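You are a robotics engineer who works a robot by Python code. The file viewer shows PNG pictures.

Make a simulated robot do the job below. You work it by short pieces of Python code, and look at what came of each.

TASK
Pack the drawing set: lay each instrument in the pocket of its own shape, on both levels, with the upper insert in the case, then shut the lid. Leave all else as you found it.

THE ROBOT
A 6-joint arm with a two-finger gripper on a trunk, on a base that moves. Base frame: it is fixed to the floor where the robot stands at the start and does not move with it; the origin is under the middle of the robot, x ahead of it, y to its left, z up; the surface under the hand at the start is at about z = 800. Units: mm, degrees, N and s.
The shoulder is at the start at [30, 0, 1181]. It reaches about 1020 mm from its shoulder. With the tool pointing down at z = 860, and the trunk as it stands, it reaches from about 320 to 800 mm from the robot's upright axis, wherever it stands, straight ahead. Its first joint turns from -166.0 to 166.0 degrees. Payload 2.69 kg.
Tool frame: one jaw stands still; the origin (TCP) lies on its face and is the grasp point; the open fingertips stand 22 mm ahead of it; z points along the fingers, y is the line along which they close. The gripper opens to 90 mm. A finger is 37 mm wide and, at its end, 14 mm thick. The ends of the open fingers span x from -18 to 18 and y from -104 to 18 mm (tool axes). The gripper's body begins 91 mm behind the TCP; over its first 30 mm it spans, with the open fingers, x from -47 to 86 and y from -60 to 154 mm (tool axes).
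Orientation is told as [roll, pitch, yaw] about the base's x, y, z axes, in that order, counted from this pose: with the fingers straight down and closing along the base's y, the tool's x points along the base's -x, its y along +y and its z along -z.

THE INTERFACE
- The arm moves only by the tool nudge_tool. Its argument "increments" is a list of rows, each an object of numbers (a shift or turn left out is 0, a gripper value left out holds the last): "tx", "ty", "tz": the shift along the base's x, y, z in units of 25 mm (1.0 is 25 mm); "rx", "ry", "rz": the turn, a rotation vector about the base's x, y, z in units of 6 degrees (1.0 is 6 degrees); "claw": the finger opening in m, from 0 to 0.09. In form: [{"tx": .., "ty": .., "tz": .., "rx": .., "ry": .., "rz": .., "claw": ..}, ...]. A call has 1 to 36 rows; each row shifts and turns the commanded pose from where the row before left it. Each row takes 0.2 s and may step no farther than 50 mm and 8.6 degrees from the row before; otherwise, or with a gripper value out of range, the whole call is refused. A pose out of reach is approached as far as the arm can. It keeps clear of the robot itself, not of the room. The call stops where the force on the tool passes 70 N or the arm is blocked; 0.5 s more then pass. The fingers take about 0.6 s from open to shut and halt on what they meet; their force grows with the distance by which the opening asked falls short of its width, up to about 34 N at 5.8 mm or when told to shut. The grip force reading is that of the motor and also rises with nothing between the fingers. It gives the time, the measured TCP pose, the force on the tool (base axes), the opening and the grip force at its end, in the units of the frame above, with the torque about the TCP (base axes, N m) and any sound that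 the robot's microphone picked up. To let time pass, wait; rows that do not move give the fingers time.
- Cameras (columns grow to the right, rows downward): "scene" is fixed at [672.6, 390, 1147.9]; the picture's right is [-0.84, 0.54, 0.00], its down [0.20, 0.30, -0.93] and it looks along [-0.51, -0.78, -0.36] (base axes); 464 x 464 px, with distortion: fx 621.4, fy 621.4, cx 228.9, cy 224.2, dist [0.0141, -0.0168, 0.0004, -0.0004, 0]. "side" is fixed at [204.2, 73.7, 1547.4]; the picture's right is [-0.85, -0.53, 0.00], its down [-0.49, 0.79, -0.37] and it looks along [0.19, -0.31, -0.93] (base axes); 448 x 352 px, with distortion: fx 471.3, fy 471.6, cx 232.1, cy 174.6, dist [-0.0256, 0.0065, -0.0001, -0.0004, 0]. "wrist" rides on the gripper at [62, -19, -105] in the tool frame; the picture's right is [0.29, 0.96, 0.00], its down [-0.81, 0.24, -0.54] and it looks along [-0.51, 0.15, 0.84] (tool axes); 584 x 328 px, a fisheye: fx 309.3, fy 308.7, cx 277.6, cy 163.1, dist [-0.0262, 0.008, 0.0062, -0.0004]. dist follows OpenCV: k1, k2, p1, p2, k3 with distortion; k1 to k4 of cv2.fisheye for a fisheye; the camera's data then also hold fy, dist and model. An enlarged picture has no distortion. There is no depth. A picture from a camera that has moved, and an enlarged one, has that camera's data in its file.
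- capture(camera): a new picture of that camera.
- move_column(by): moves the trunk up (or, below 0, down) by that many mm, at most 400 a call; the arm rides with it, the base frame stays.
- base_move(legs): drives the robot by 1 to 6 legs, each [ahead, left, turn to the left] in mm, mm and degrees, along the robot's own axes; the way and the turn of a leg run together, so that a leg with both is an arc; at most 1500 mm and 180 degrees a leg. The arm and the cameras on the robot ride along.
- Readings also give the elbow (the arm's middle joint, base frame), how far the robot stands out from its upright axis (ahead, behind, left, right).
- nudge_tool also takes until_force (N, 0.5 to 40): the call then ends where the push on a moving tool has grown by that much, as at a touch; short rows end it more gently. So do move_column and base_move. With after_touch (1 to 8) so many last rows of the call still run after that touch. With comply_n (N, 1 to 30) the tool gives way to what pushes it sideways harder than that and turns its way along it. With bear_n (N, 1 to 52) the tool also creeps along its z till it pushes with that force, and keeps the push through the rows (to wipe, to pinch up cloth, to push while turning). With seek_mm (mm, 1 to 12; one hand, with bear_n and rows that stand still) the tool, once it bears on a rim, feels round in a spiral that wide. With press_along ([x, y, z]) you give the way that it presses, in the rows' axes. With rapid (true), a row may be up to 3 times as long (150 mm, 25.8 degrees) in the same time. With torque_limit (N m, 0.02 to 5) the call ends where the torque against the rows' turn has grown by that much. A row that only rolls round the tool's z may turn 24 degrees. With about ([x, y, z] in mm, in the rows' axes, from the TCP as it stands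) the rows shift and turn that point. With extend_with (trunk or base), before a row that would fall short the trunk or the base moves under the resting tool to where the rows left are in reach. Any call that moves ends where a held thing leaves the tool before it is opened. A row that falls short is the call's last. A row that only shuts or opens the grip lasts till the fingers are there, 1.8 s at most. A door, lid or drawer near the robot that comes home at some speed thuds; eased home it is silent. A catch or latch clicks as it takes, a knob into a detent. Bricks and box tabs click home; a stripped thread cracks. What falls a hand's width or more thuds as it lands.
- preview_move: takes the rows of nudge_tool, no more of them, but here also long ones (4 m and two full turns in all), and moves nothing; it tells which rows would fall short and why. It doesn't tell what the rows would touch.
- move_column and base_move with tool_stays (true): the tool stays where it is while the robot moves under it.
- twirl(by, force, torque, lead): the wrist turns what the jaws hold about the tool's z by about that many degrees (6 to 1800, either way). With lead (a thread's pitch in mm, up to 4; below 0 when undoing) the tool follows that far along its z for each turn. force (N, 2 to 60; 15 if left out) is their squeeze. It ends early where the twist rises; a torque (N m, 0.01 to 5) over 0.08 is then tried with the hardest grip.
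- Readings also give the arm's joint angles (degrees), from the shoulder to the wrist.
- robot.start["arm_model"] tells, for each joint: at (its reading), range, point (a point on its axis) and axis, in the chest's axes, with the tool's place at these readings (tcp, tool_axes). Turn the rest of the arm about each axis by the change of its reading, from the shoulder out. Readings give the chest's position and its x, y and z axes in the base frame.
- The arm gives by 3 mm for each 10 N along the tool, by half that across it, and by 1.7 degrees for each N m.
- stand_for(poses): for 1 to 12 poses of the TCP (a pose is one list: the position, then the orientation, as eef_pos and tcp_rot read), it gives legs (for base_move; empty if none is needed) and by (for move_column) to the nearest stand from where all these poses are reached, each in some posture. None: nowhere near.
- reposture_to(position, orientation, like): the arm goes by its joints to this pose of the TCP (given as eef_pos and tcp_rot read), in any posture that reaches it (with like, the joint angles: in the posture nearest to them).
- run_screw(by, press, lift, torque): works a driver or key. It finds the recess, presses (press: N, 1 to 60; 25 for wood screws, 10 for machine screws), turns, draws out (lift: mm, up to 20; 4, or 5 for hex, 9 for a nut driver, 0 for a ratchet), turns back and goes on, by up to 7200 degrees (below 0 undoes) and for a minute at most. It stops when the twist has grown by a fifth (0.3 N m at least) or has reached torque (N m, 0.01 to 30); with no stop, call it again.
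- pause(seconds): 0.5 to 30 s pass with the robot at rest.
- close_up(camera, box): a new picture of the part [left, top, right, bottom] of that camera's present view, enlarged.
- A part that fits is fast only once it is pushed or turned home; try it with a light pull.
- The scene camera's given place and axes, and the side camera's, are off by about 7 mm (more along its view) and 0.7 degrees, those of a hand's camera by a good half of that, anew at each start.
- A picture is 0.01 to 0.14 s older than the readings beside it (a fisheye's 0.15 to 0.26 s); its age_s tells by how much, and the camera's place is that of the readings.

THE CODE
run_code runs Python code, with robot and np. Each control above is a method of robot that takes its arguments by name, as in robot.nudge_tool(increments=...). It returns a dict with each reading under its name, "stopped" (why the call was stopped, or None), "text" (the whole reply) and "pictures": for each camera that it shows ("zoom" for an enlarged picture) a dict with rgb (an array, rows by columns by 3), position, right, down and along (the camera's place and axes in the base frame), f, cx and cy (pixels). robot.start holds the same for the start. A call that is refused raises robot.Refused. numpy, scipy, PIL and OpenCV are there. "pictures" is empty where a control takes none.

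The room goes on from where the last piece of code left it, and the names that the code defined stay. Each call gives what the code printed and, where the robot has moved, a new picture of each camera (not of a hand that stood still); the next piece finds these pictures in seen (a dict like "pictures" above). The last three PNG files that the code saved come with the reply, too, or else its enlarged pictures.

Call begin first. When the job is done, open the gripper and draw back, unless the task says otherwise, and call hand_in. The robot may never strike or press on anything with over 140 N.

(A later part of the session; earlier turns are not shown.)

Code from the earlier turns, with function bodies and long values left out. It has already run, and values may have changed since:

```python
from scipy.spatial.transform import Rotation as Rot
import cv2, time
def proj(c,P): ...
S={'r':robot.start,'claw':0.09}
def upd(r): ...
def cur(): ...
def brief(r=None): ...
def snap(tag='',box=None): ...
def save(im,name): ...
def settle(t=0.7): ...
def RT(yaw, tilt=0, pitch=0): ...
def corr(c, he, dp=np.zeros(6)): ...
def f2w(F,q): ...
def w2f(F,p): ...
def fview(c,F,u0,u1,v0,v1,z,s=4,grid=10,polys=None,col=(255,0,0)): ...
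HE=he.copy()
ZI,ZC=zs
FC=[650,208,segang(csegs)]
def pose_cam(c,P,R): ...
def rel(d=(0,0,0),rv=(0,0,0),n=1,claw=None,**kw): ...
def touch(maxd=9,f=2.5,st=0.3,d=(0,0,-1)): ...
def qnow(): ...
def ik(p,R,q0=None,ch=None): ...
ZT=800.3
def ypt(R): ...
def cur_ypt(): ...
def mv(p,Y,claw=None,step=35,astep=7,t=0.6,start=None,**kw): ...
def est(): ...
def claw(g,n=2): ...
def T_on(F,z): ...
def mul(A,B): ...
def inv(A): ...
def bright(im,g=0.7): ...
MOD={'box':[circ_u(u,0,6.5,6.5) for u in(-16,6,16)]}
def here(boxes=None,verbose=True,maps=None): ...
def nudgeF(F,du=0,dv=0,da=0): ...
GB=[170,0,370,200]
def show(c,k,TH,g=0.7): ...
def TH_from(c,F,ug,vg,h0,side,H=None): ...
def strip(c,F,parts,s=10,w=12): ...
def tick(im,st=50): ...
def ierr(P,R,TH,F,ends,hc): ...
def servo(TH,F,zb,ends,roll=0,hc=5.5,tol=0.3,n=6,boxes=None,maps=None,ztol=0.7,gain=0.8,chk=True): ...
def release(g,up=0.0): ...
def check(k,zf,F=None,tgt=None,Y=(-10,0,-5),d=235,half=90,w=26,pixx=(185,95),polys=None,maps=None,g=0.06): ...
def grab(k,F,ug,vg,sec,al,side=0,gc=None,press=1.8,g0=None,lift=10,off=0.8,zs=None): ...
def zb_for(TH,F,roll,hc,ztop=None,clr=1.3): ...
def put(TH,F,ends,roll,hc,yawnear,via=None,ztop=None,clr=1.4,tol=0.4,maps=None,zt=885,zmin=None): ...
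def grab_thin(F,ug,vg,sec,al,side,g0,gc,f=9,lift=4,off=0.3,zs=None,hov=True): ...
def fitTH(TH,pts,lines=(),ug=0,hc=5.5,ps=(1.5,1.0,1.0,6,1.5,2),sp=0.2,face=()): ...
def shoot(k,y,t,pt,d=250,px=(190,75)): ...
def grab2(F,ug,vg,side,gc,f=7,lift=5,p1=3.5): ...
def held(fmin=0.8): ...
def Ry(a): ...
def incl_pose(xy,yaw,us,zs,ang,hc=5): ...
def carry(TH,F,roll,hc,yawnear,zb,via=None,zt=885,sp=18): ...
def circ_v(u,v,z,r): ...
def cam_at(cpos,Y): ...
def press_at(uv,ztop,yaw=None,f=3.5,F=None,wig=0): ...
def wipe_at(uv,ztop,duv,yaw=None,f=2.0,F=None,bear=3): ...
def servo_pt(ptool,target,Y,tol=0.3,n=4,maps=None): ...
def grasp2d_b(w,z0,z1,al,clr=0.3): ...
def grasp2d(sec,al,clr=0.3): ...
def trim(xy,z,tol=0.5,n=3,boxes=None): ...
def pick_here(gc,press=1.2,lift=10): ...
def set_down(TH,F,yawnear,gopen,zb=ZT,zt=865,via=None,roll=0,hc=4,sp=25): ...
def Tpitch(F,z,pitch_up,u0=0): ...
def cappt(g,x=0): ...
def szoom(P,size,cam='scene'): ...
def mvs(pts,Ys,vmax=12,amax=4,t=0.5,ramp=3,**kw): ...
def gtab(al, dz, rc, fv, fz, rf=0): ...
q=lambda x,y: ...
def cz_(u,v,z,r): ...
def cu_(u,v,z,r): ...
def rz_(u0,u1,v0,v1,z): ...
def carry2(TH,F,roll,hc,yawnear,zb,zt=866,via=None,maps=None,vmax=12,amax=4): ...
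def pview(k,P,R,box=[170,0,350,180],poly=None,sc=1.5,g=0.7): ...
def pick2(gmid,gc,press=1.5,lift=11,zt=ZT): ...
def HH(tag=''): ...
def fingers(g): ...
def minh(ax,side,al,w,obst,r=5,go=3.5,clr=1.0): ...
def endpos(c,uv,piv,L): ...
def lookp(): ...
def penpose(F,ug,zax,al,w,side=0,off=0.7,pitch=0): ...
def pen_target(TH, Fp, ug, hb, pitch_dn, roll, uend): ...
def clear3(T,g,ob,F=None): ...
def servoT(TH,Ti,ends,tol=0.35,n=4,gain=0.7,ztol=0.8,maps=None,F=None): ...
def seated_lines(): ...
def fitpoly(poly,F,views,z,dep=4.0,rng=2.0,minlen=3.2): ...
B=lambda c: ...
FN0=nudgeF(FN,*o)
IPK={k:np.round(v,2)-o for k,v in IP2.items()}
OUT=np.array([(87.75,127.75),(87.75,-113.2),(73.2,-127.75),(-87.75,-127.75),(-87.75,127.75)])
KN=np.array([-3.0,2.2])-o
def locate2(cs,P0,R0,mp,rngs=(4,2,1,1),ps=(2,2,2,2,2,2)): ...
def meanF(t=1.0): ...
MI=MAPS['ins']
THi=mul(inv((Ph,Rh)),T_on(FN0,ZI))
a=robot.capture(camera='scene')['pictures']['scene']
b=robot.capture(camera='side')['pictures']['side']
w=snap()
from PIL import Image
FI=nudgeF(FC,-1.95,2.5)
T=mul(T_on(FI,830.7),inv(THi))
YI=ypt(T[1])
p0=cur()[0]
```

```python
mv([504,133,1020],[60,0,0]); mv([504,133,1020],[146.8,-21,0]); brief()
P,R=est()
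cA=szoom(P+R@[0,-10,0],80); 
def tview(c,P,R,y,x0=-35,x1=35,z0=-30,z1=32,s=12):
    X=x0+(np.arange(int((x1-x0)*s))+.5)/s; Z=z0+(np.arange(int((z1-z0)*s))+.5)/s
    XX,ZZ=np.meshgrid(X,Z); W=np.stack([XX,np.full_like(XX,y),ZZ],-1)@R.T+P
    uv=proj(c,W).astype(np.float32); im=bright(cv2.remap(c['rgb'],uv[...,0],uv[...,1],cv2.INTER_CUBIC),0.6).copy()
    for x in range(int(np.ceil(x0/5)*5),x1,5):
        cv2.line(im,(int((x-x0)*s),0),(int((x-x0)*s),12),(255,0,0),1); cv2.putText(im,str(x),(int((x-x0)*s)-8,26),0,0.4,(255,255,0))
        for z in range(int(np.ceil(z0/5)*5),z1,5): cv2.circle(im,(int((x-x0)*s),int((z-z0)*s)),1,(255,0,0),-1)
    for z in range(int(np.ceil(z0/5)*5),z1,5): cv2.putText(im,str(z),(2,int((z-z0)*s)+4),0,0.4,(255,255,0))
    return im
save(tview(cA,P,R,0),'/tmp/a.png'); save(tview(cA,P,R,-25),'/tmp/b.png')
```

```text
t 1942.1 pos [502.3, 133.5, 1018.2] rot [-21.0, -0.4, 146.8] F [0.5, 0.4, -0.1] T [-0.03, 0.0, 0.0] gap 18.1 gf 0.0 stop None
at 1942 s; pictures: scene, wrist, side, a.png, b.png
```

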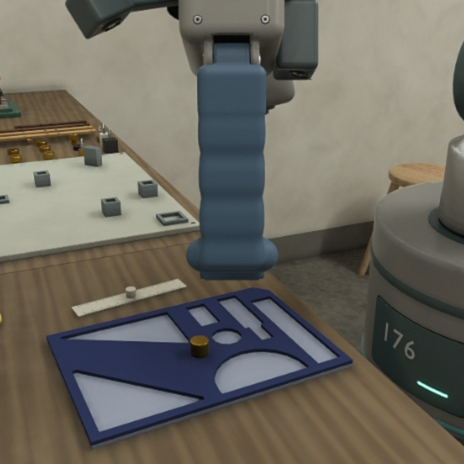

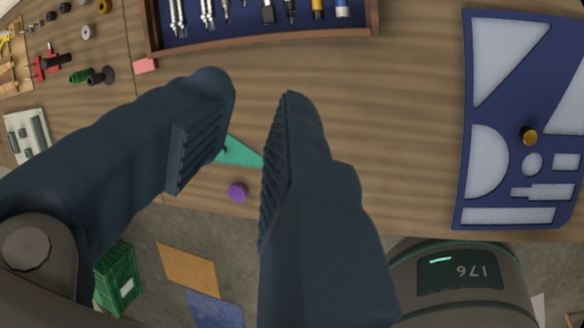

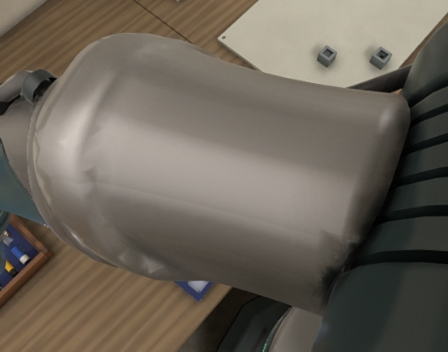

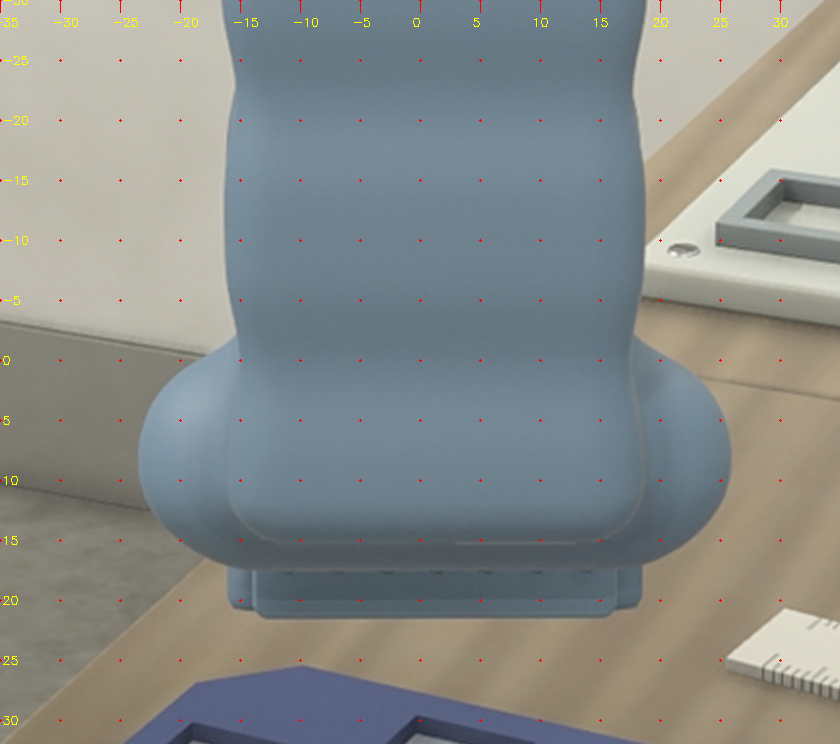

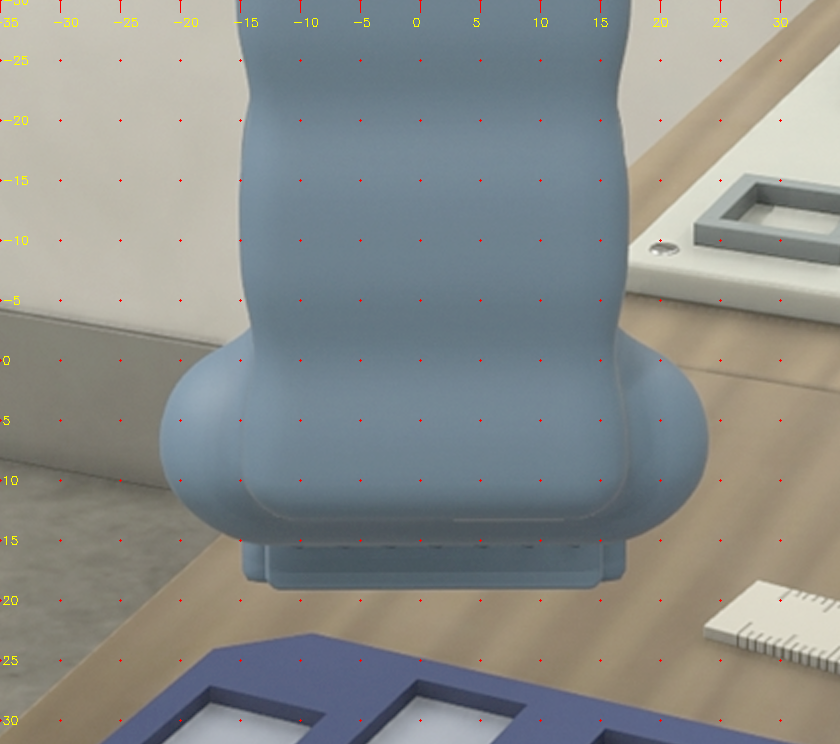

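```python
def iks(p,Y,ch=None):
    R=RT(*Y); az=-np.degrees(np.arctan2(p[1],p[0])); sols=[]
    for q4 in [0,60,-60,120,-120]:
        for q5 in [70,-50]:
            for q6 in [-110,0,110]:
                q,e=ik(np.array(p,float),R,[az,45,100,q4,q5,q6],ch)
                if e<0.5 and not any(np.abs(q-s).max()<2 for s in sols): sols.append(q)
    return [np.round(s).astype(int).tolist() for s in sols]
for p,Y in [([414,-55,833],[6,0,-60]),([414,-55,833],[6,0,-70]),([630,213,856],[92,0,-60]),([630,213,856],[92,0,-70]),([370,140,826],[15,0,-60]),([370,140,826],[15,0,-70]),([414,-55,833],[186,0,-70]),([630,213,856],[272,0,-70])]:
    print(p,Y,iks(p,Y))
print(np.round(qnow()))
```

```text
[414, -55, 833] [6, 0, -60] [[3, 56, 92, -8, 92, -5]]
[414, -55, 833] [6, 0, -70] [[3, 62, 86, -9, 102, -5]]
[630, 213, 856] [92, 0, -60] [[-35, 70, 55, -47, 96, -44], [-35, 70, 55, 133, -96, 136]]
[630, 213, 856] [92, 0, -70] [[-36, 76, 49, -53, 104, -45], [-36, 76, 49, 127, -104, 135]]
[370, 140, 826] [15, 0, -60] [[-19, 55, 96, 4, 89, 2]]
[370, 140, 826] [15, 0, -70] [[-19, 61, 90, 4, 99, 2]]
[414, -55, 833] [186, 0, -70] []
[630, 213, 856] [272, 0, -70] [[1, 59, 87, -104, -75, -145], [1, 59, 87, 76, 75, 35]]
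[  -8.   10.  118.   25.   40. -156.]
at 1942 s; pictures: none, as the robot has not moved
```

```python
mv([450,135,980],[70,0,0]); mv([375,140,900],[15,0,0])
TT=[]
def sup_test(xy,Y,H0,f=2.0):
    mv([*xy,ZT+H0+14],Y); mv([*xy,ZT+H0+3],Y,step=5,until_force=4)
    r=touch(9,f=f); st=r['stopped']; settle(); 
    Hs=[est() for _ in range(2)]; P=np.mean([h[0] for h in Hs],0); R=Hs[0][1]; d=R.T@[0,0,-1]
    print(Y,'touch',bool(st),'H',round(P[2]-ZT,2),'read',round(S['r']['eef_pos'][2]-ZT,2),'d',np.round(d,3),'F',S['r']['ft_force'],'T',S['r']['torque'],'gap',S['r']['finger_gap'])
    TT.append((d,P[2]-ZT,S['r']['finger_gap'])); c=snap(); rel((0,0,14),n=3); settle(0.5); return c
c=sup_test([375,140],[15,0,0],22)
mv([375,140,860],[15,0,-35]); c=sup_test([375,140],[15,0,-35],22*np.cos(np.radians(35))+18.5*np.sin(np.radians(35)))
mv([375,140,860],[15,0,-55]); c=sup_test([375,140],[15,0,-55],22*np.cos(np.radians(55))+18.5*np.sin(np.radians(55)))
```

```text
[15, 0, 0] touch True H 21.34 read 20.9 d [ 0.001 -0.002  1.   ] F [-0.4, 0.4, -0.2] T [0.01, 0.06, 0.02] gap 18.1
[15, 0, -35] touch True H 26.77 read 25.8 d [-0.577 -0.007  0.817] F [-1.3, -0.3, 0.6] T [0.02, 0.02, -0.02] gap 18.1
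[15, 0, -55] touch True H 24.45 read 24.3 d [-0.824 -0.001  0.567] F [0.2, -1.2, 1.8] T [-0.06, -0.01, 0.01] gap 18.1
at 1981 s; pictures: scene, wrist, side
```

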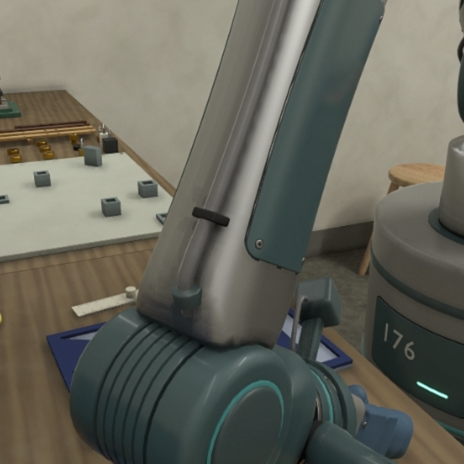

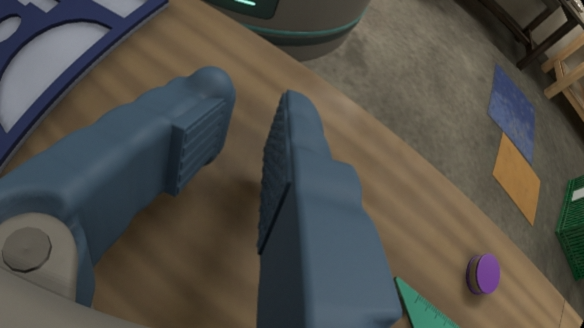

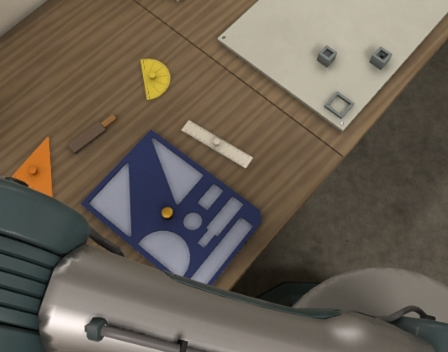

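```python
mv([350,120,860],[0,0,-55]); mv([350,120,860],[0,0,-69])
c=sup_test([350,120],[0,0,-69],24.5)
mv([350,120,860],[0,15,-55]); c=sup_test([350,120],[0,15,-55],28)
mv([350,120,860],[0,-10,-55]); c=sup_test([350,120],[0,-10,-55],27)
```

```text
[0, 0, -69] touch True H 22.63 read 22.1 d [-0.934 -0.003  0.357] F [0.3, -0.1, -0.1] T [0.0, 0.0, -0.02] gap 18.1
[0, 15, -55] touch True H 23.9 read 23.6 d [-0.82  -0.143  0.554] F [-1.0, 1.5, 0.9] T [0.04, 0.04, 0.01] gap 18.1
[0, -10, -55] touch True H 24.87 read 24.5 d [-0.822  0.093  0.562] F [-0.1, 0.0, -0.4] T [0.0, -0.02, -0.02] gap 18.1
at 2018 s; pictures: scene, wrist, side
```

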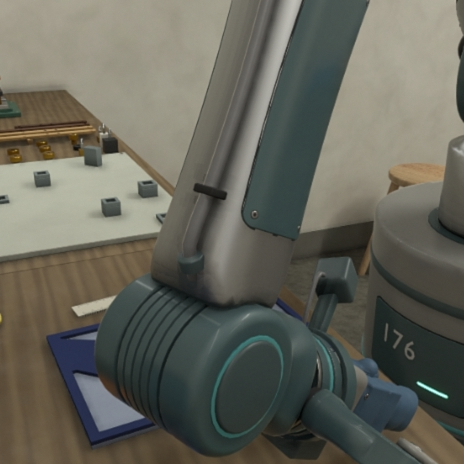

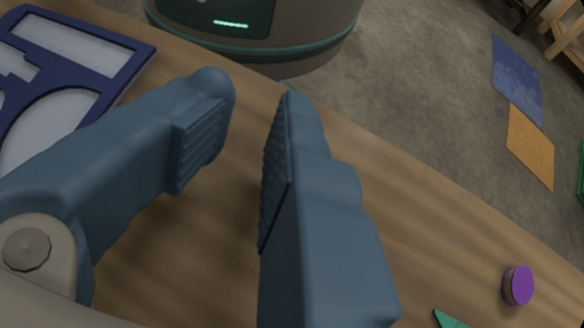

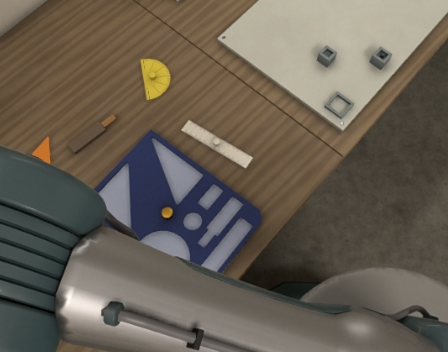

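```python
mv([350,120,900],[0,0,-62]); mv([440,-58,900],[6,0,-62]); brief()
c=corr(snap(),HE)
def ipolys(): return [OUT]+[np.array(v) for v in IPK.values()]+[KN+8.9*np.c_[np.cos(np.linspace(0,6.28,24)),np.sin(np.linspace(0,6.28,24))]]
im=fview(c,FN0,-110,110,-150,150,ZI,s=3.5,grid=0,polys=[np.array(p) for p in ipolys()]); save(bright(im),'/tmp/a.png')
```

```text
t 2022.4 pos [441.2, -59.1, 900.8] rot [1.0, 62.3, 6.7] F [0.7, -0.1, 0.5] T [0.01, -0.03, 0.02] gap 18.1 gf 0.0 stop None
at 2022 s; pictures: scene, wrist, side, a.png
```

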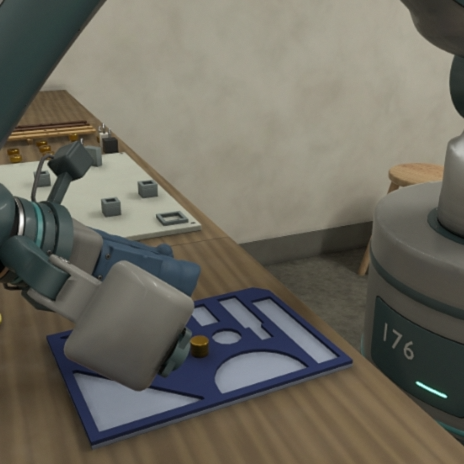

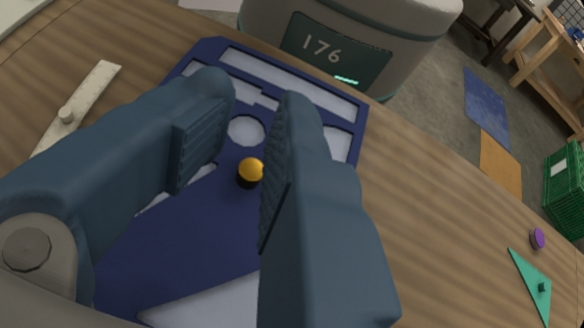

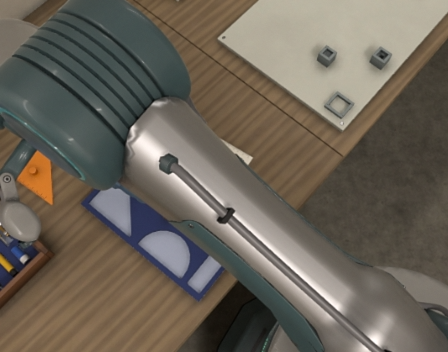

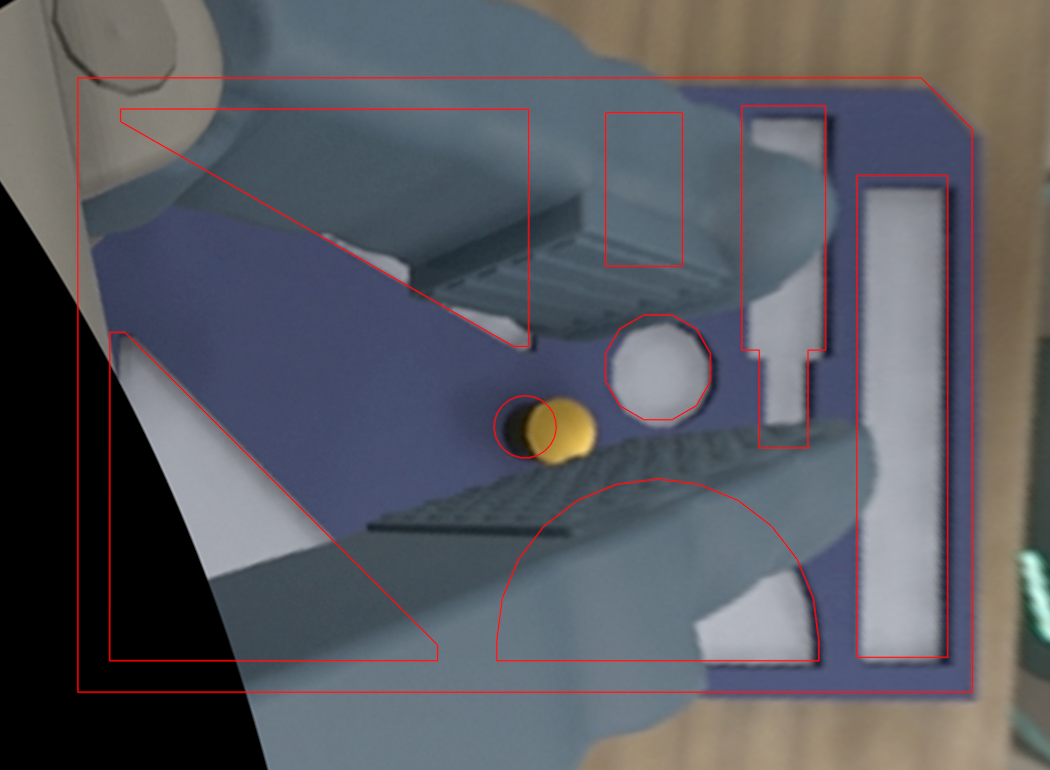

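```python
TI0=T_on(FN0,ZI)
IB2=[[90,0,370,280],[190,30,400,240],[100,130,298,328]]
def ins_fit(TW,boxes=None,rngs=(4,2,1,1)):
    """TW: guess of the insert's pose in the world; returns its pose in the tool frame, and est tool pose"""
    cs=[snap('',b) for b in (boxes or IB2)]; c0=corr(cs[0],HE); Pe,Re=c0['P'],c0['R']
    Th=mul(TI0,mul(inv(TW),(Pe,Re)))
    Ph,Rh=locate2(cs,Th[0],Th[1],MI,rngs=rngs,ps=(2,2,0.6,0.15,0.15,1.5))
    return mul(inv((Ph,Rh)),TI0),(Pe,Re),cs
def Fof(T): return np.array([T[0][0],T[0][1],np.degrees(np.arctan2(T[1][1,0],T[1][0,0]))])
def tilts(T): return np.round(np.degrees([np.arcsin(T[1][2,0]),np.arcsin(T[1][2,1])]),2)
TW=T_on(nudgeF(FN0,-1.5,-2),ZI)
th,E,cs=ins_fit(TW); TW=mul(E,th); print(Fof(TW),TW[0][2],tilts(TW))
FN1=Fof(TW)
def lean_pose(kxy,z0,rk,yaw,pitch,xk,off=0.6,clr=0.3,tilt=0,zc=7.0):
    R=RT(yaw,tilt,pitch); d=R.T@[0,0,-1]
    H=21.3*d[2]+15.4*abs(d[0])+clr
    o=R@[xk,-rk-off,zc]
    return np.array([kxy[0]-o[0],kxy[1]-o[1],z0+H]),R,H+o[2]
pk,Rk,hc=lean_pose(f2w(FN1,KN),ZI,8.9,FN1[2]+102,-62,-12); print(pk,ypt(Rk),hc)
Yk=ypt(Rk)
mv(pk+[0,0,30],Yk,claw=0.024); mv(pk+[0,0,17],Yk,start=est(),step=6,until_force=4); brief()
th,E,cs=ins_fit(TW); TW=mul(E,th); print(Fof(TW),TW[0][2],tilts(TW),E[0])
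MOD['ins']=[np.c_[np.vstack([p,p[:1]]),np.zeros(len(p)+1)] for p in map(np.array,ipolys()[:-1])]+[L+[*KN,0] for L in MOD['knob']]
c=pose_cam(snap('',[120,0,420,300]),*E); save(cv2.resize(show(c,'ins',th),None,fx=1.5,fy=1.5),'/tmp/a.png'); print(c['rgb'].shape)
```

```text
loc2 [-0.02 -0.2   0.55 -0.01 -0.05  0.61] sd [0.08 0.1  0.18 0.04 0.05 0.03] n 637 res 0.13
[411.31126972 -71.89798475 -96.40736944] 807.5620864699092 [-0.01 -0.05]
[412.2137125  -50.50896491 831.98652766] [ 5.59263056e+00 -3.97569335e-16 -6.20000000e+01] 10.015465163558591
t 2025.6 pos [410.6, -50.2, 849.3] rot [-0.3, 61.9, 5.3] F [-0.6, 0.3, 0.2] T [0.03, -0.01, 0.01] gap 23.9 gf 0.0 stop None
loc2 [-0.73  0.03 -0.32  0.03  0.01 -0.11] sd [0.05 0.06 0.08 0.03 0.03 0.03] n 650 res 0.14
[412.0862577  -71.95819959 -96.29324527] 807.8889417224871 [ 0.03 -0.04] [410.67459044 -51.31465226 848.49287519]
(584, 584, 3)
at 2026 s; pictures: scene, wrist, side, a.png
```

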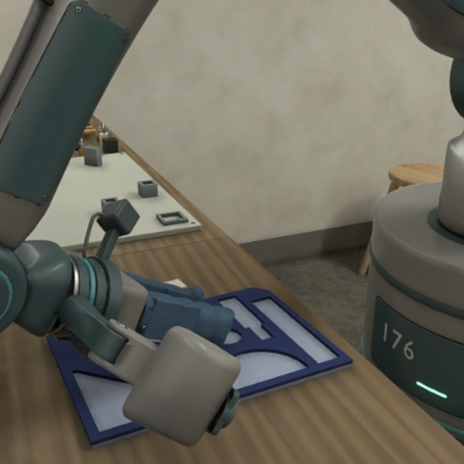

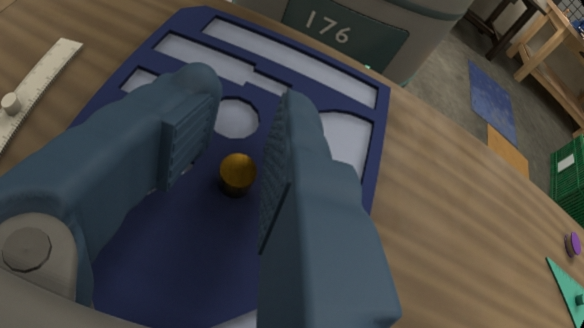

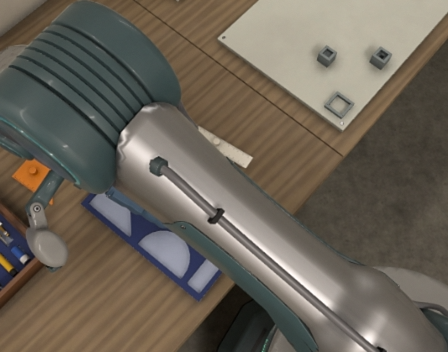

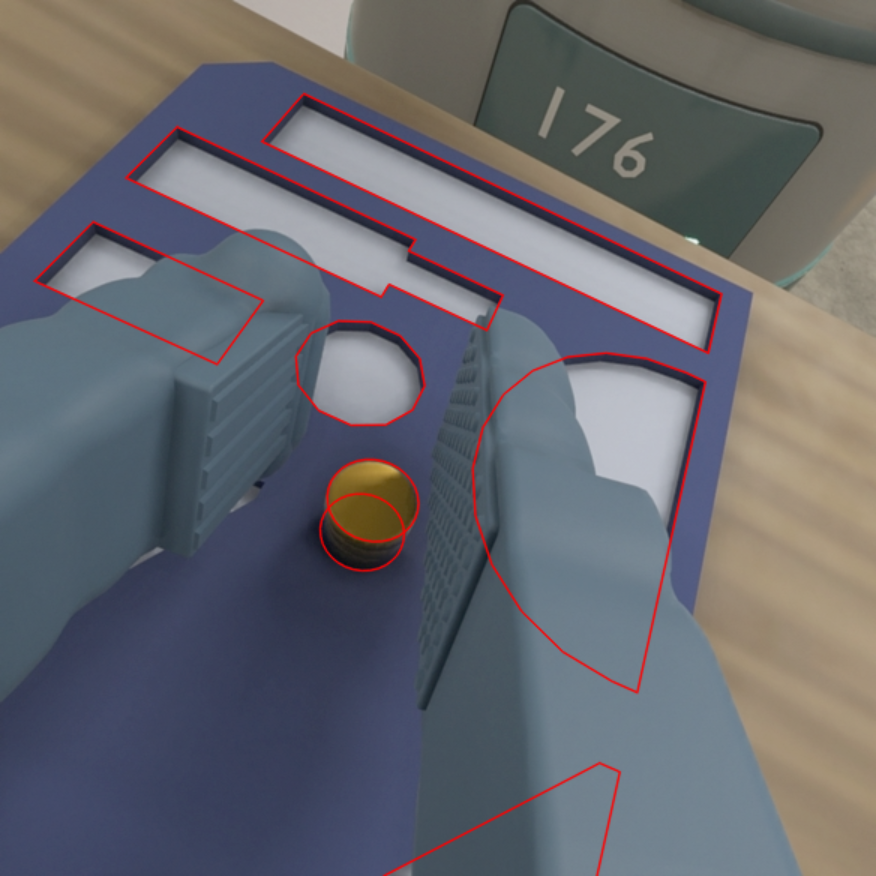

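```python
def goto_rel(Ttarget_in_ins,TW,dz=0,n=3,tol=0.35,boxes=None):
    # Ttarget: wanted tool pose in the insert's frame
    for i in range(n+1):
        th,E,cs=ins_fit(TW,boxes,rngs=(2,1,1)); TW=mul(E,th); Tt=mul(TW,Ttarget_in_ins)
        d=Tt[0]+[0,0,dz]-E[0]; rv=Rot.from_matrix(Tt[1]@E[1].T).as_rotvec(degrees=True)
        print('   d',np.round(d,2),'rv',np.round(rv,2))
        if (np.abs(d[:2]).max()<tol and abs(d[2])<0.7 and np.abs(rv).max()<0.5) or i==n: break
        rel(d,rv*(np.abs(rv)>0.3),n=max(1,int(np.linalg.norm(d)/3)+1),until_force=4); settle(0.6)
    return th,TW
pk,Rk,hc=lean_pose(KN,0,8.9,102,-62,-12,off=0.8); TK=(pk,Rk)
th,TW=goto_rel(TK,TW,dz=17,n=1); th,TW=goto_rel(TK,TW,dz=2.5)
r=touch(6,f=2.0); print(r['stopped']); settle(); brief()
th,E,cs=ins_fit(TW,rngs=(2,1,1)); print('tool in insert',np.round(inv(th)[0],2),'wanted',np.round(pk,2))
c=pose_cam(snap('',GB),*E); save(show(c,'ins',th),'/tmp/a.png')
```

```text
loc2 [ 0.   -0.   -0.01  0.    0.01 -0.  ] sd [0.05 0.06 0.08 0.03 0.03 0.03] n 650 res 0.14
   d [2.27 0.96 0.3 ] rv [0.11 0.18 0.24]
loc2 [ 0.1  -0.5  -0.3  -0.03 -0.01  0.04] sd [0.05 0.07 0.08 0.03 0.03 0.03] n 639 res 0.12
   d [ 0.2  -0.62  0.35] rv [0.1  0.18 0.25]
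loc2 [-0.    0.01 -0.01 -0.    0.    0.  ] sd [0.05 0.07 0.08 0.03 0.03 0.03] n 639 res 0.12
   d [  0.2   -0.63 -14.15] rv [0.11 0.18 0.25]
loc2 [-0.65  0.28  0.87  0.04  0.03  0.  ] sd [0.05 0.06 0.07 0.03 0.03 0.03] n 657 res 0.13
   d [ 0.84 -0.68  0.69] rv [0.12 0.17 0.23]
loc2 [ 0.2  -0.35 -0.44 -0.01 -0.01  0.02] sd [0.05 0.06 0.07 0.03 0.03 0.03] n 657 res 0.13
   d [ 0.23  0.63 -0.24] rv [0.11 0.18 0.24]
loc2 [ 0.03 -0.07 -0.02 -0.    0.    0.  ] sd [0.05 0.06 0.07 0.03 0.03 0.03] n 659 res 0.13
   d [ 0.1   0.21 -0.12] rv [0.11 0.18 0.24]
stopped in row 12: the force on the tool changed by as much as was asked; the commanded pose now lies on the row's line, as far along as the tool got
t 2034.6 pos [413.5, -49.9, 831.9] rot [-0.3, 61.9, 5.2] F [0.2, 0.1, 1.3] T [0.01, -0.03, 0.02] gap 23.9 gf 0.0 stop None
loc2 [ 0.11  0.14  0.63 -0.04  0.01  0.05] sd [0.05 0.06 0.07 0.03 0.03 0.03] n 653 res 0.13
tool in insert [-21.53  -0.85  24.35] wanted [-21.55  -1.53  23.9 ]
at 2035 s; pictures: scene, wrist, side, a.png
```

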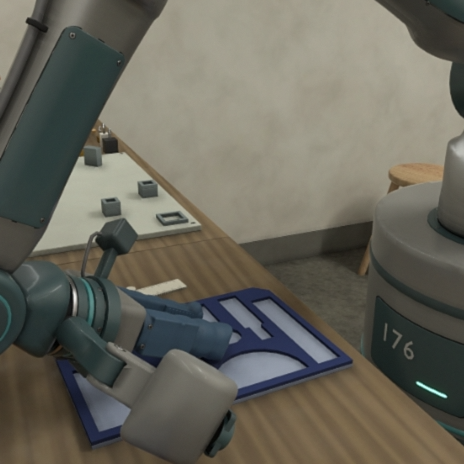

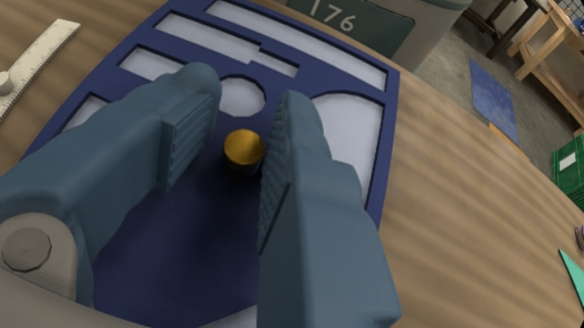

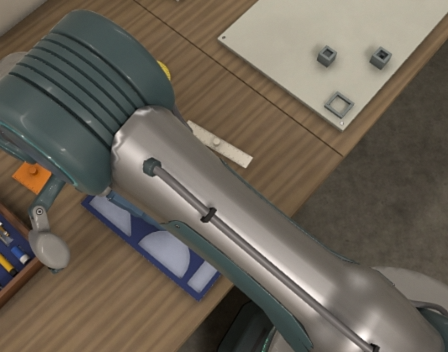

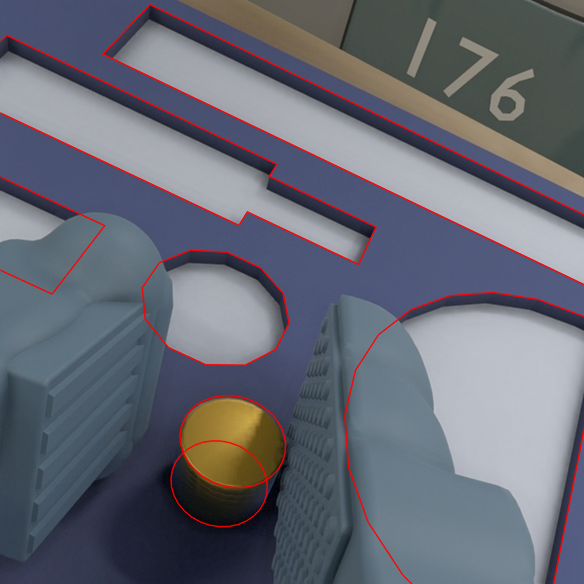

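```python
claw(15.5,n=3); settle(0.5); brief()
claw(8,n=3); settle(0.5); brief()
def inhand(th0,tag=''):
    p,R=cur(); th,E,cs=ins_fit2(th0); 
    kb=th[1]@[*KN,0]+th[0]; d=Rot.from_matrix(th[1]@th0[1].T).as_rotvec(degrees=True); Tw=mul(E,th)
    print(tag,'knob base in tool',np.round(kb,2),'turn since',np.round(d,2),'world',np.round(Fof(Tw),2),round(Tw[0][2],2),tilts(Tw),'gap',S['r']['finger_gap'],S['r']['grasp_force'])
    return th,E
def ins_fit2(th0,boxes=None):
    cs=[snap('',b) for b in (boxes or IB2)]; c0=corr(cs[0],HE); Th=mul(TI0,inv(th0))
    Ph,Rh=locate2(cs,Th[0],Th[1],MI,rngs=(3,1.5,1,1))
    return mul(inv((Ph,Rh)),TI0),(c0['P'],c0['R']),cs
th1,E=inhand(th,'closed')
S['gheld']=S['r']['finger_gap']; S['stop']=None
r=rel((0,0,6),n=4); S['stop']=r['stopped']; settle(); held(); th2,E=inhand(th1,'lifted'); print(meanF())
for k in range(2):
    r=upd(robot.nudge_tool(increments=([{'tz':0.1}]*2+[{'tz':-0.1}]*2)*5)); S['stop']=r['stopped']; settle(); held(); th3,E=inhand(th2,'wiggled')
```

```text
t 2036.2 pos [413.2, -50.1, 832.1] rot [-0.3, 62.1, 5.2] F [1.1, 1.0, 0.4] T [-0.02, 0.03, 0.06] gap 17.4 gf 7.4 stop None
t 2037.9 pos [413.4, -49.8, 832.0] rot [0.0, 62.0, 5.4] F [0.1, -0.7, 1.5] T [0.09, 0.0, -0.08] gap 16.5 gf 33.9 stop None
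loc2 [-0.19 -1.12  0.08  0.13  0.11 -0.31] sd [0.05 0.06 0.07 0.03 0.03 0.03] n 650 res 0.13
closed knob base in tool [-21.17  -8.45  12.21] turn since [ 0.34 -0.1  -0.02] world [412.77 -70.49 -96.1 ] 807.4 [ 0.02 -0.02] gap 16.5 33.9
loc2 [-0.   -0.01 -0.    0.01 -0.   -0.01] sd [0.05 0.06 0.07 0.03 0.03 0.03] n 650 res 0.13
lifted knob base in tool [-21.17  -8.44  12.21] turn since [0.02 0.   0.  ] world [412.19 -71.12 -95.84] 814.59 [0.17 0.01] gap 16.5 33.5
('[0.15, -0.16, -1.43]', [0.0, 0.01, -0.01])
loc2 [-0.   -0.01  0.    0.   -0.01  0.05] sd [0.05 0.06 0.07 0.03 0.03 0.03] n 650 res 0.13
wiggled knob base in tool [-21.17  -8.44  12.22] turn since [-0.05  0.01  0.03] world [412.91 -69.28 -96.  ] 814.12 [ 0.12 -0.05] gap 16.5 33.8
loc2 [-0.   -0.01  0.01  0.   -0.02  0.1 ] sd [0.05 0.06 0.07 0.03 0.03 0.03] n 653 res 0.12
wiggled knob base in tool [-21.17  -8.43  12.23] turn since [-0.09  0.02  0.05] world [413.3  -69.37 -96.  ] 813.47 [ 0.1  -0.11] gap 16.5 34.1
at 2051 s; pictures: scene, wrist, side, 3372_zoom.png, 3373_zoom.png, 3374_zoom.png
```

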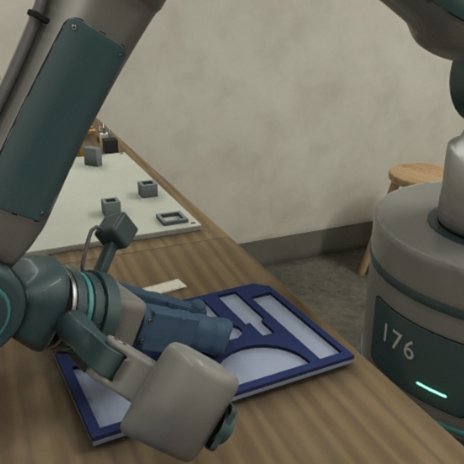

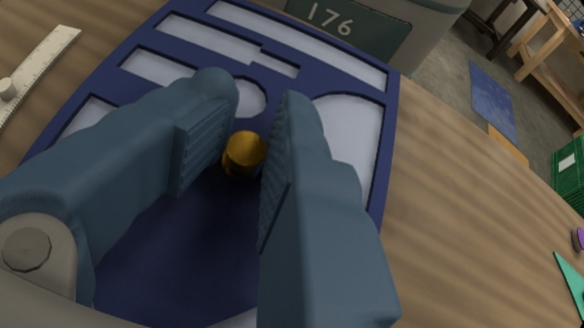

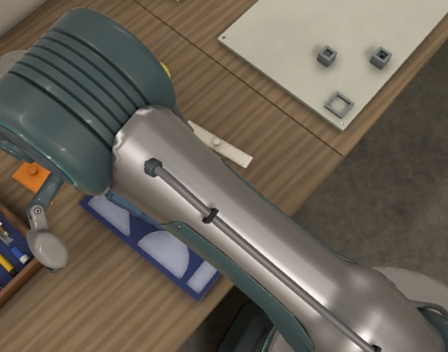

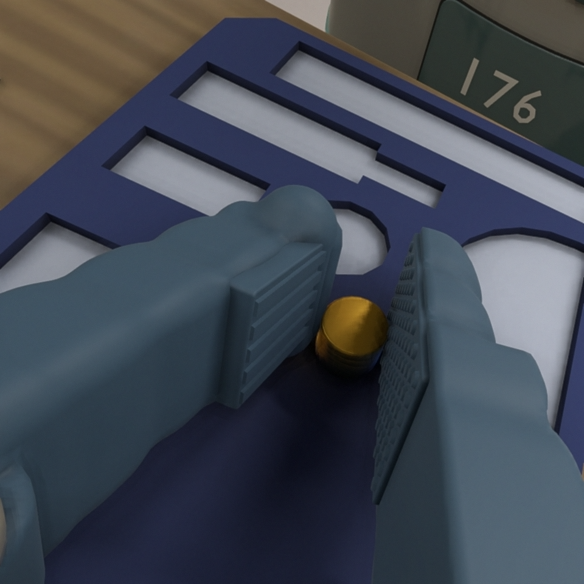

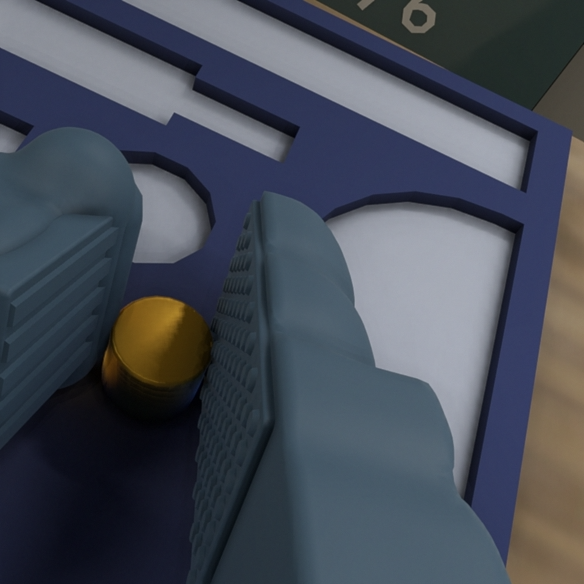

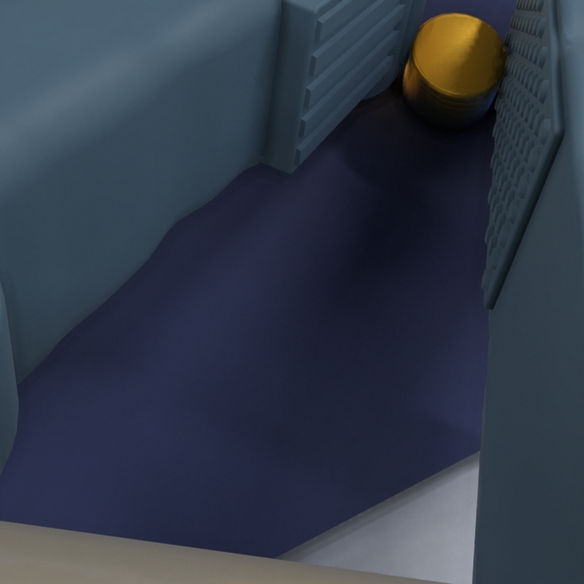

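```python
THi=th3
def tool_ins(F,z): T=mul(T_on(F,z),inv(THi)); return T[0],ypt(T[1])
pa,Ya=tool_ins(Fof(mul(E,THi)),832); 
mvs([pa],[Ya],vmax=7); held(); th,E=inhand(THi,'up')
pb,Yb=tool_ins([450,-20,-75],852); pc,Yc=tool_ins([500,150,FC[2]],852); print(pb,Yb,pc,Yc)
mvs([pb,pc],[Yb,Yc],vmax=10,amax=3.5); held(); brief(); th,E=inhand(THi,'turned')
save(cv2.resize(bright(snap()['rgb']),None,fx=2,fy=2,interpolation=cv2.INTER_CUBIC),'/tmp/a.png')
```

```text
loc2 [-0.    0.   -0.01  0.    0.    0.02] sd [0.05 0.06 0.07 0.03 0.03 0.03] n 653 res 0.13
up knob base in tool [-21.16  -8.44  12.23] turn since [-0.02  0.    0.01] world [414.87 -70.36 -96.06] 832.66 [0.11 0.01] gap 16.5 34.3
[ 4.43830554e+02 -5.61178779e-01  8.76433443e+02] [ 2.65776540e+01  3.19028919e-02 -6.19153120e+01] [479.75724812 152.4821026  876.43344268] [ 9.19788485e+01  3.19028919e-02 -6.19153120e+01]
t 2060.1 pos [480.4, 154.0, 876.5] rot [0.8, 62.1, 92.6] F [-0.5, 0.2, -2.2] T [-0.01, 0.02, -0.04] gap 16.5 gf 33.7 stop None
loc2 [ 0.01 -0.01  0.01  0.01 -0.01  0.07] sd [0.05 0.06 0.07 0.03 0.03 0.03] n 667 res 0.13
turned knob base in tool [-21.16  -8.43  12.25] turn since [-0.06  0.01  0.04] world [501.04 150.74  -9.8 ] 852.4 [-0.28 -0.23] gap 16.5 33.7
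at 2060 s; pictures: scene, wrist, side, a.png
```

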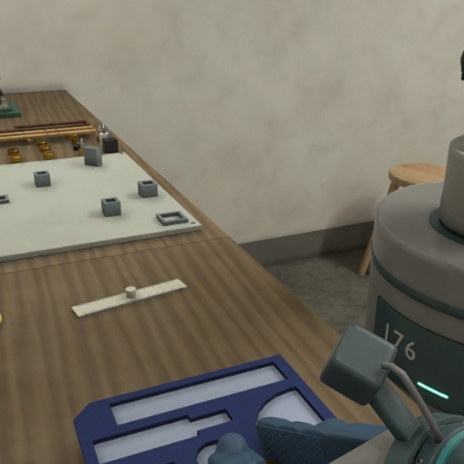

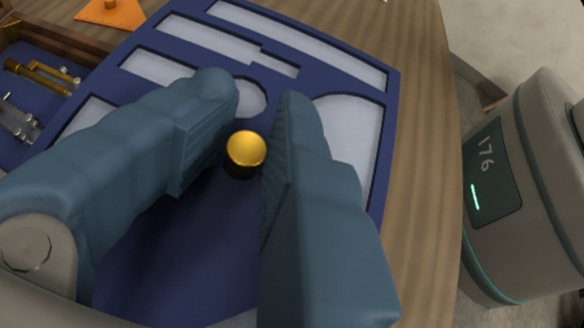

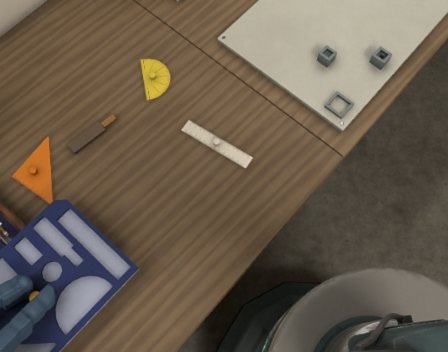

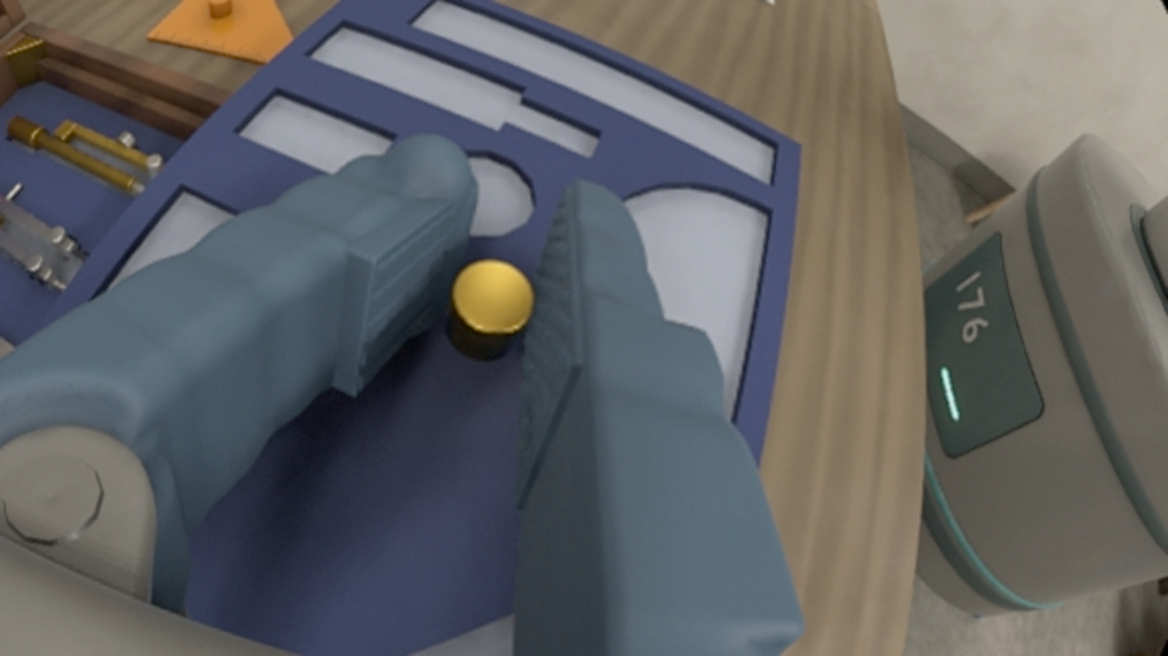

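```python
THi=th
pd,Yd=tool_ins(nudgeF(FI,-14,22),848); print(pd,Yd)
mvs([[pd[0],pd[1],876.5],pd],[Yd,Yd],vmax=10,until_force=None) if False else mvs([[pd[0],pd[1],876.5],pd],[Yd,Yd],vmax=10)
held(); brief(); th,E=inhand(THi,'over')
WALL=np.array([[87.3,131.7],[87.3,-126.7],[-91.2,-126.7],[-91.2,131.7]])
def wallviews(E):
    c1=pose_cam(snap('',[40,0,250,210]),*E); c2=pose_cam(snap('',[260,0,470,210]),*E)
    a=fview(c1,FC,20,115,-150,-55,833,s=7,grid=0,polys=[WALL]); b=fview(c2,FC,-115,-20,-150,-55,833,s=7,grid=0,polys=[WALL])
    return c1,c2,bright(np.hstack([a,b]))
c1,c2,im=wallviews(E); save(im,'/tmp/a.png'); save(np.hstack([bright(c1['rgb']),bright(c2['rgb'])]),'/tmp/b.png')
print(np.round(w2f(FC,c1['position']),1),c1['position'][2]); Tw=mul(E,th); print('insert in case frame',w2f(FC,Tw[0]),Fof(Tw)[2]-FC[2])
```

```text
[618.1221079  237.30373019 872.44463414] [ 9.20648175e+01  4.52542521e-02 -6.19033990e+01]
t 2064.9 pos [617.4, 235.1, 872.2] rot [-0.3, 62.1, 91.5] F [0.9, -0.5, -2.2] T [-0.03, 0.04, 0.0] gap 16.5 gf 33.7 stop None
loc2 [-0.8  -0.26  2.21  0.71 -0.25  3.91] sd [0.05 0.06 0.07 0.03 0.03 0.03] n 679 res 0.12
over knob base in tool [-23.07  -8.55  13.16] turn since [-3.13  0.32  2.44] world [637.68 231.38 -13.78] 847.66 [ 0.92 -0.28] gap 16.5 33.7
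[-35.4  91. ] 975.2767161285545
insert in case frame [-16.0494438   21.00151749] -4.181278003904955
at 2065 s; pictures: scene, wrist, side, a.png, b.png
```

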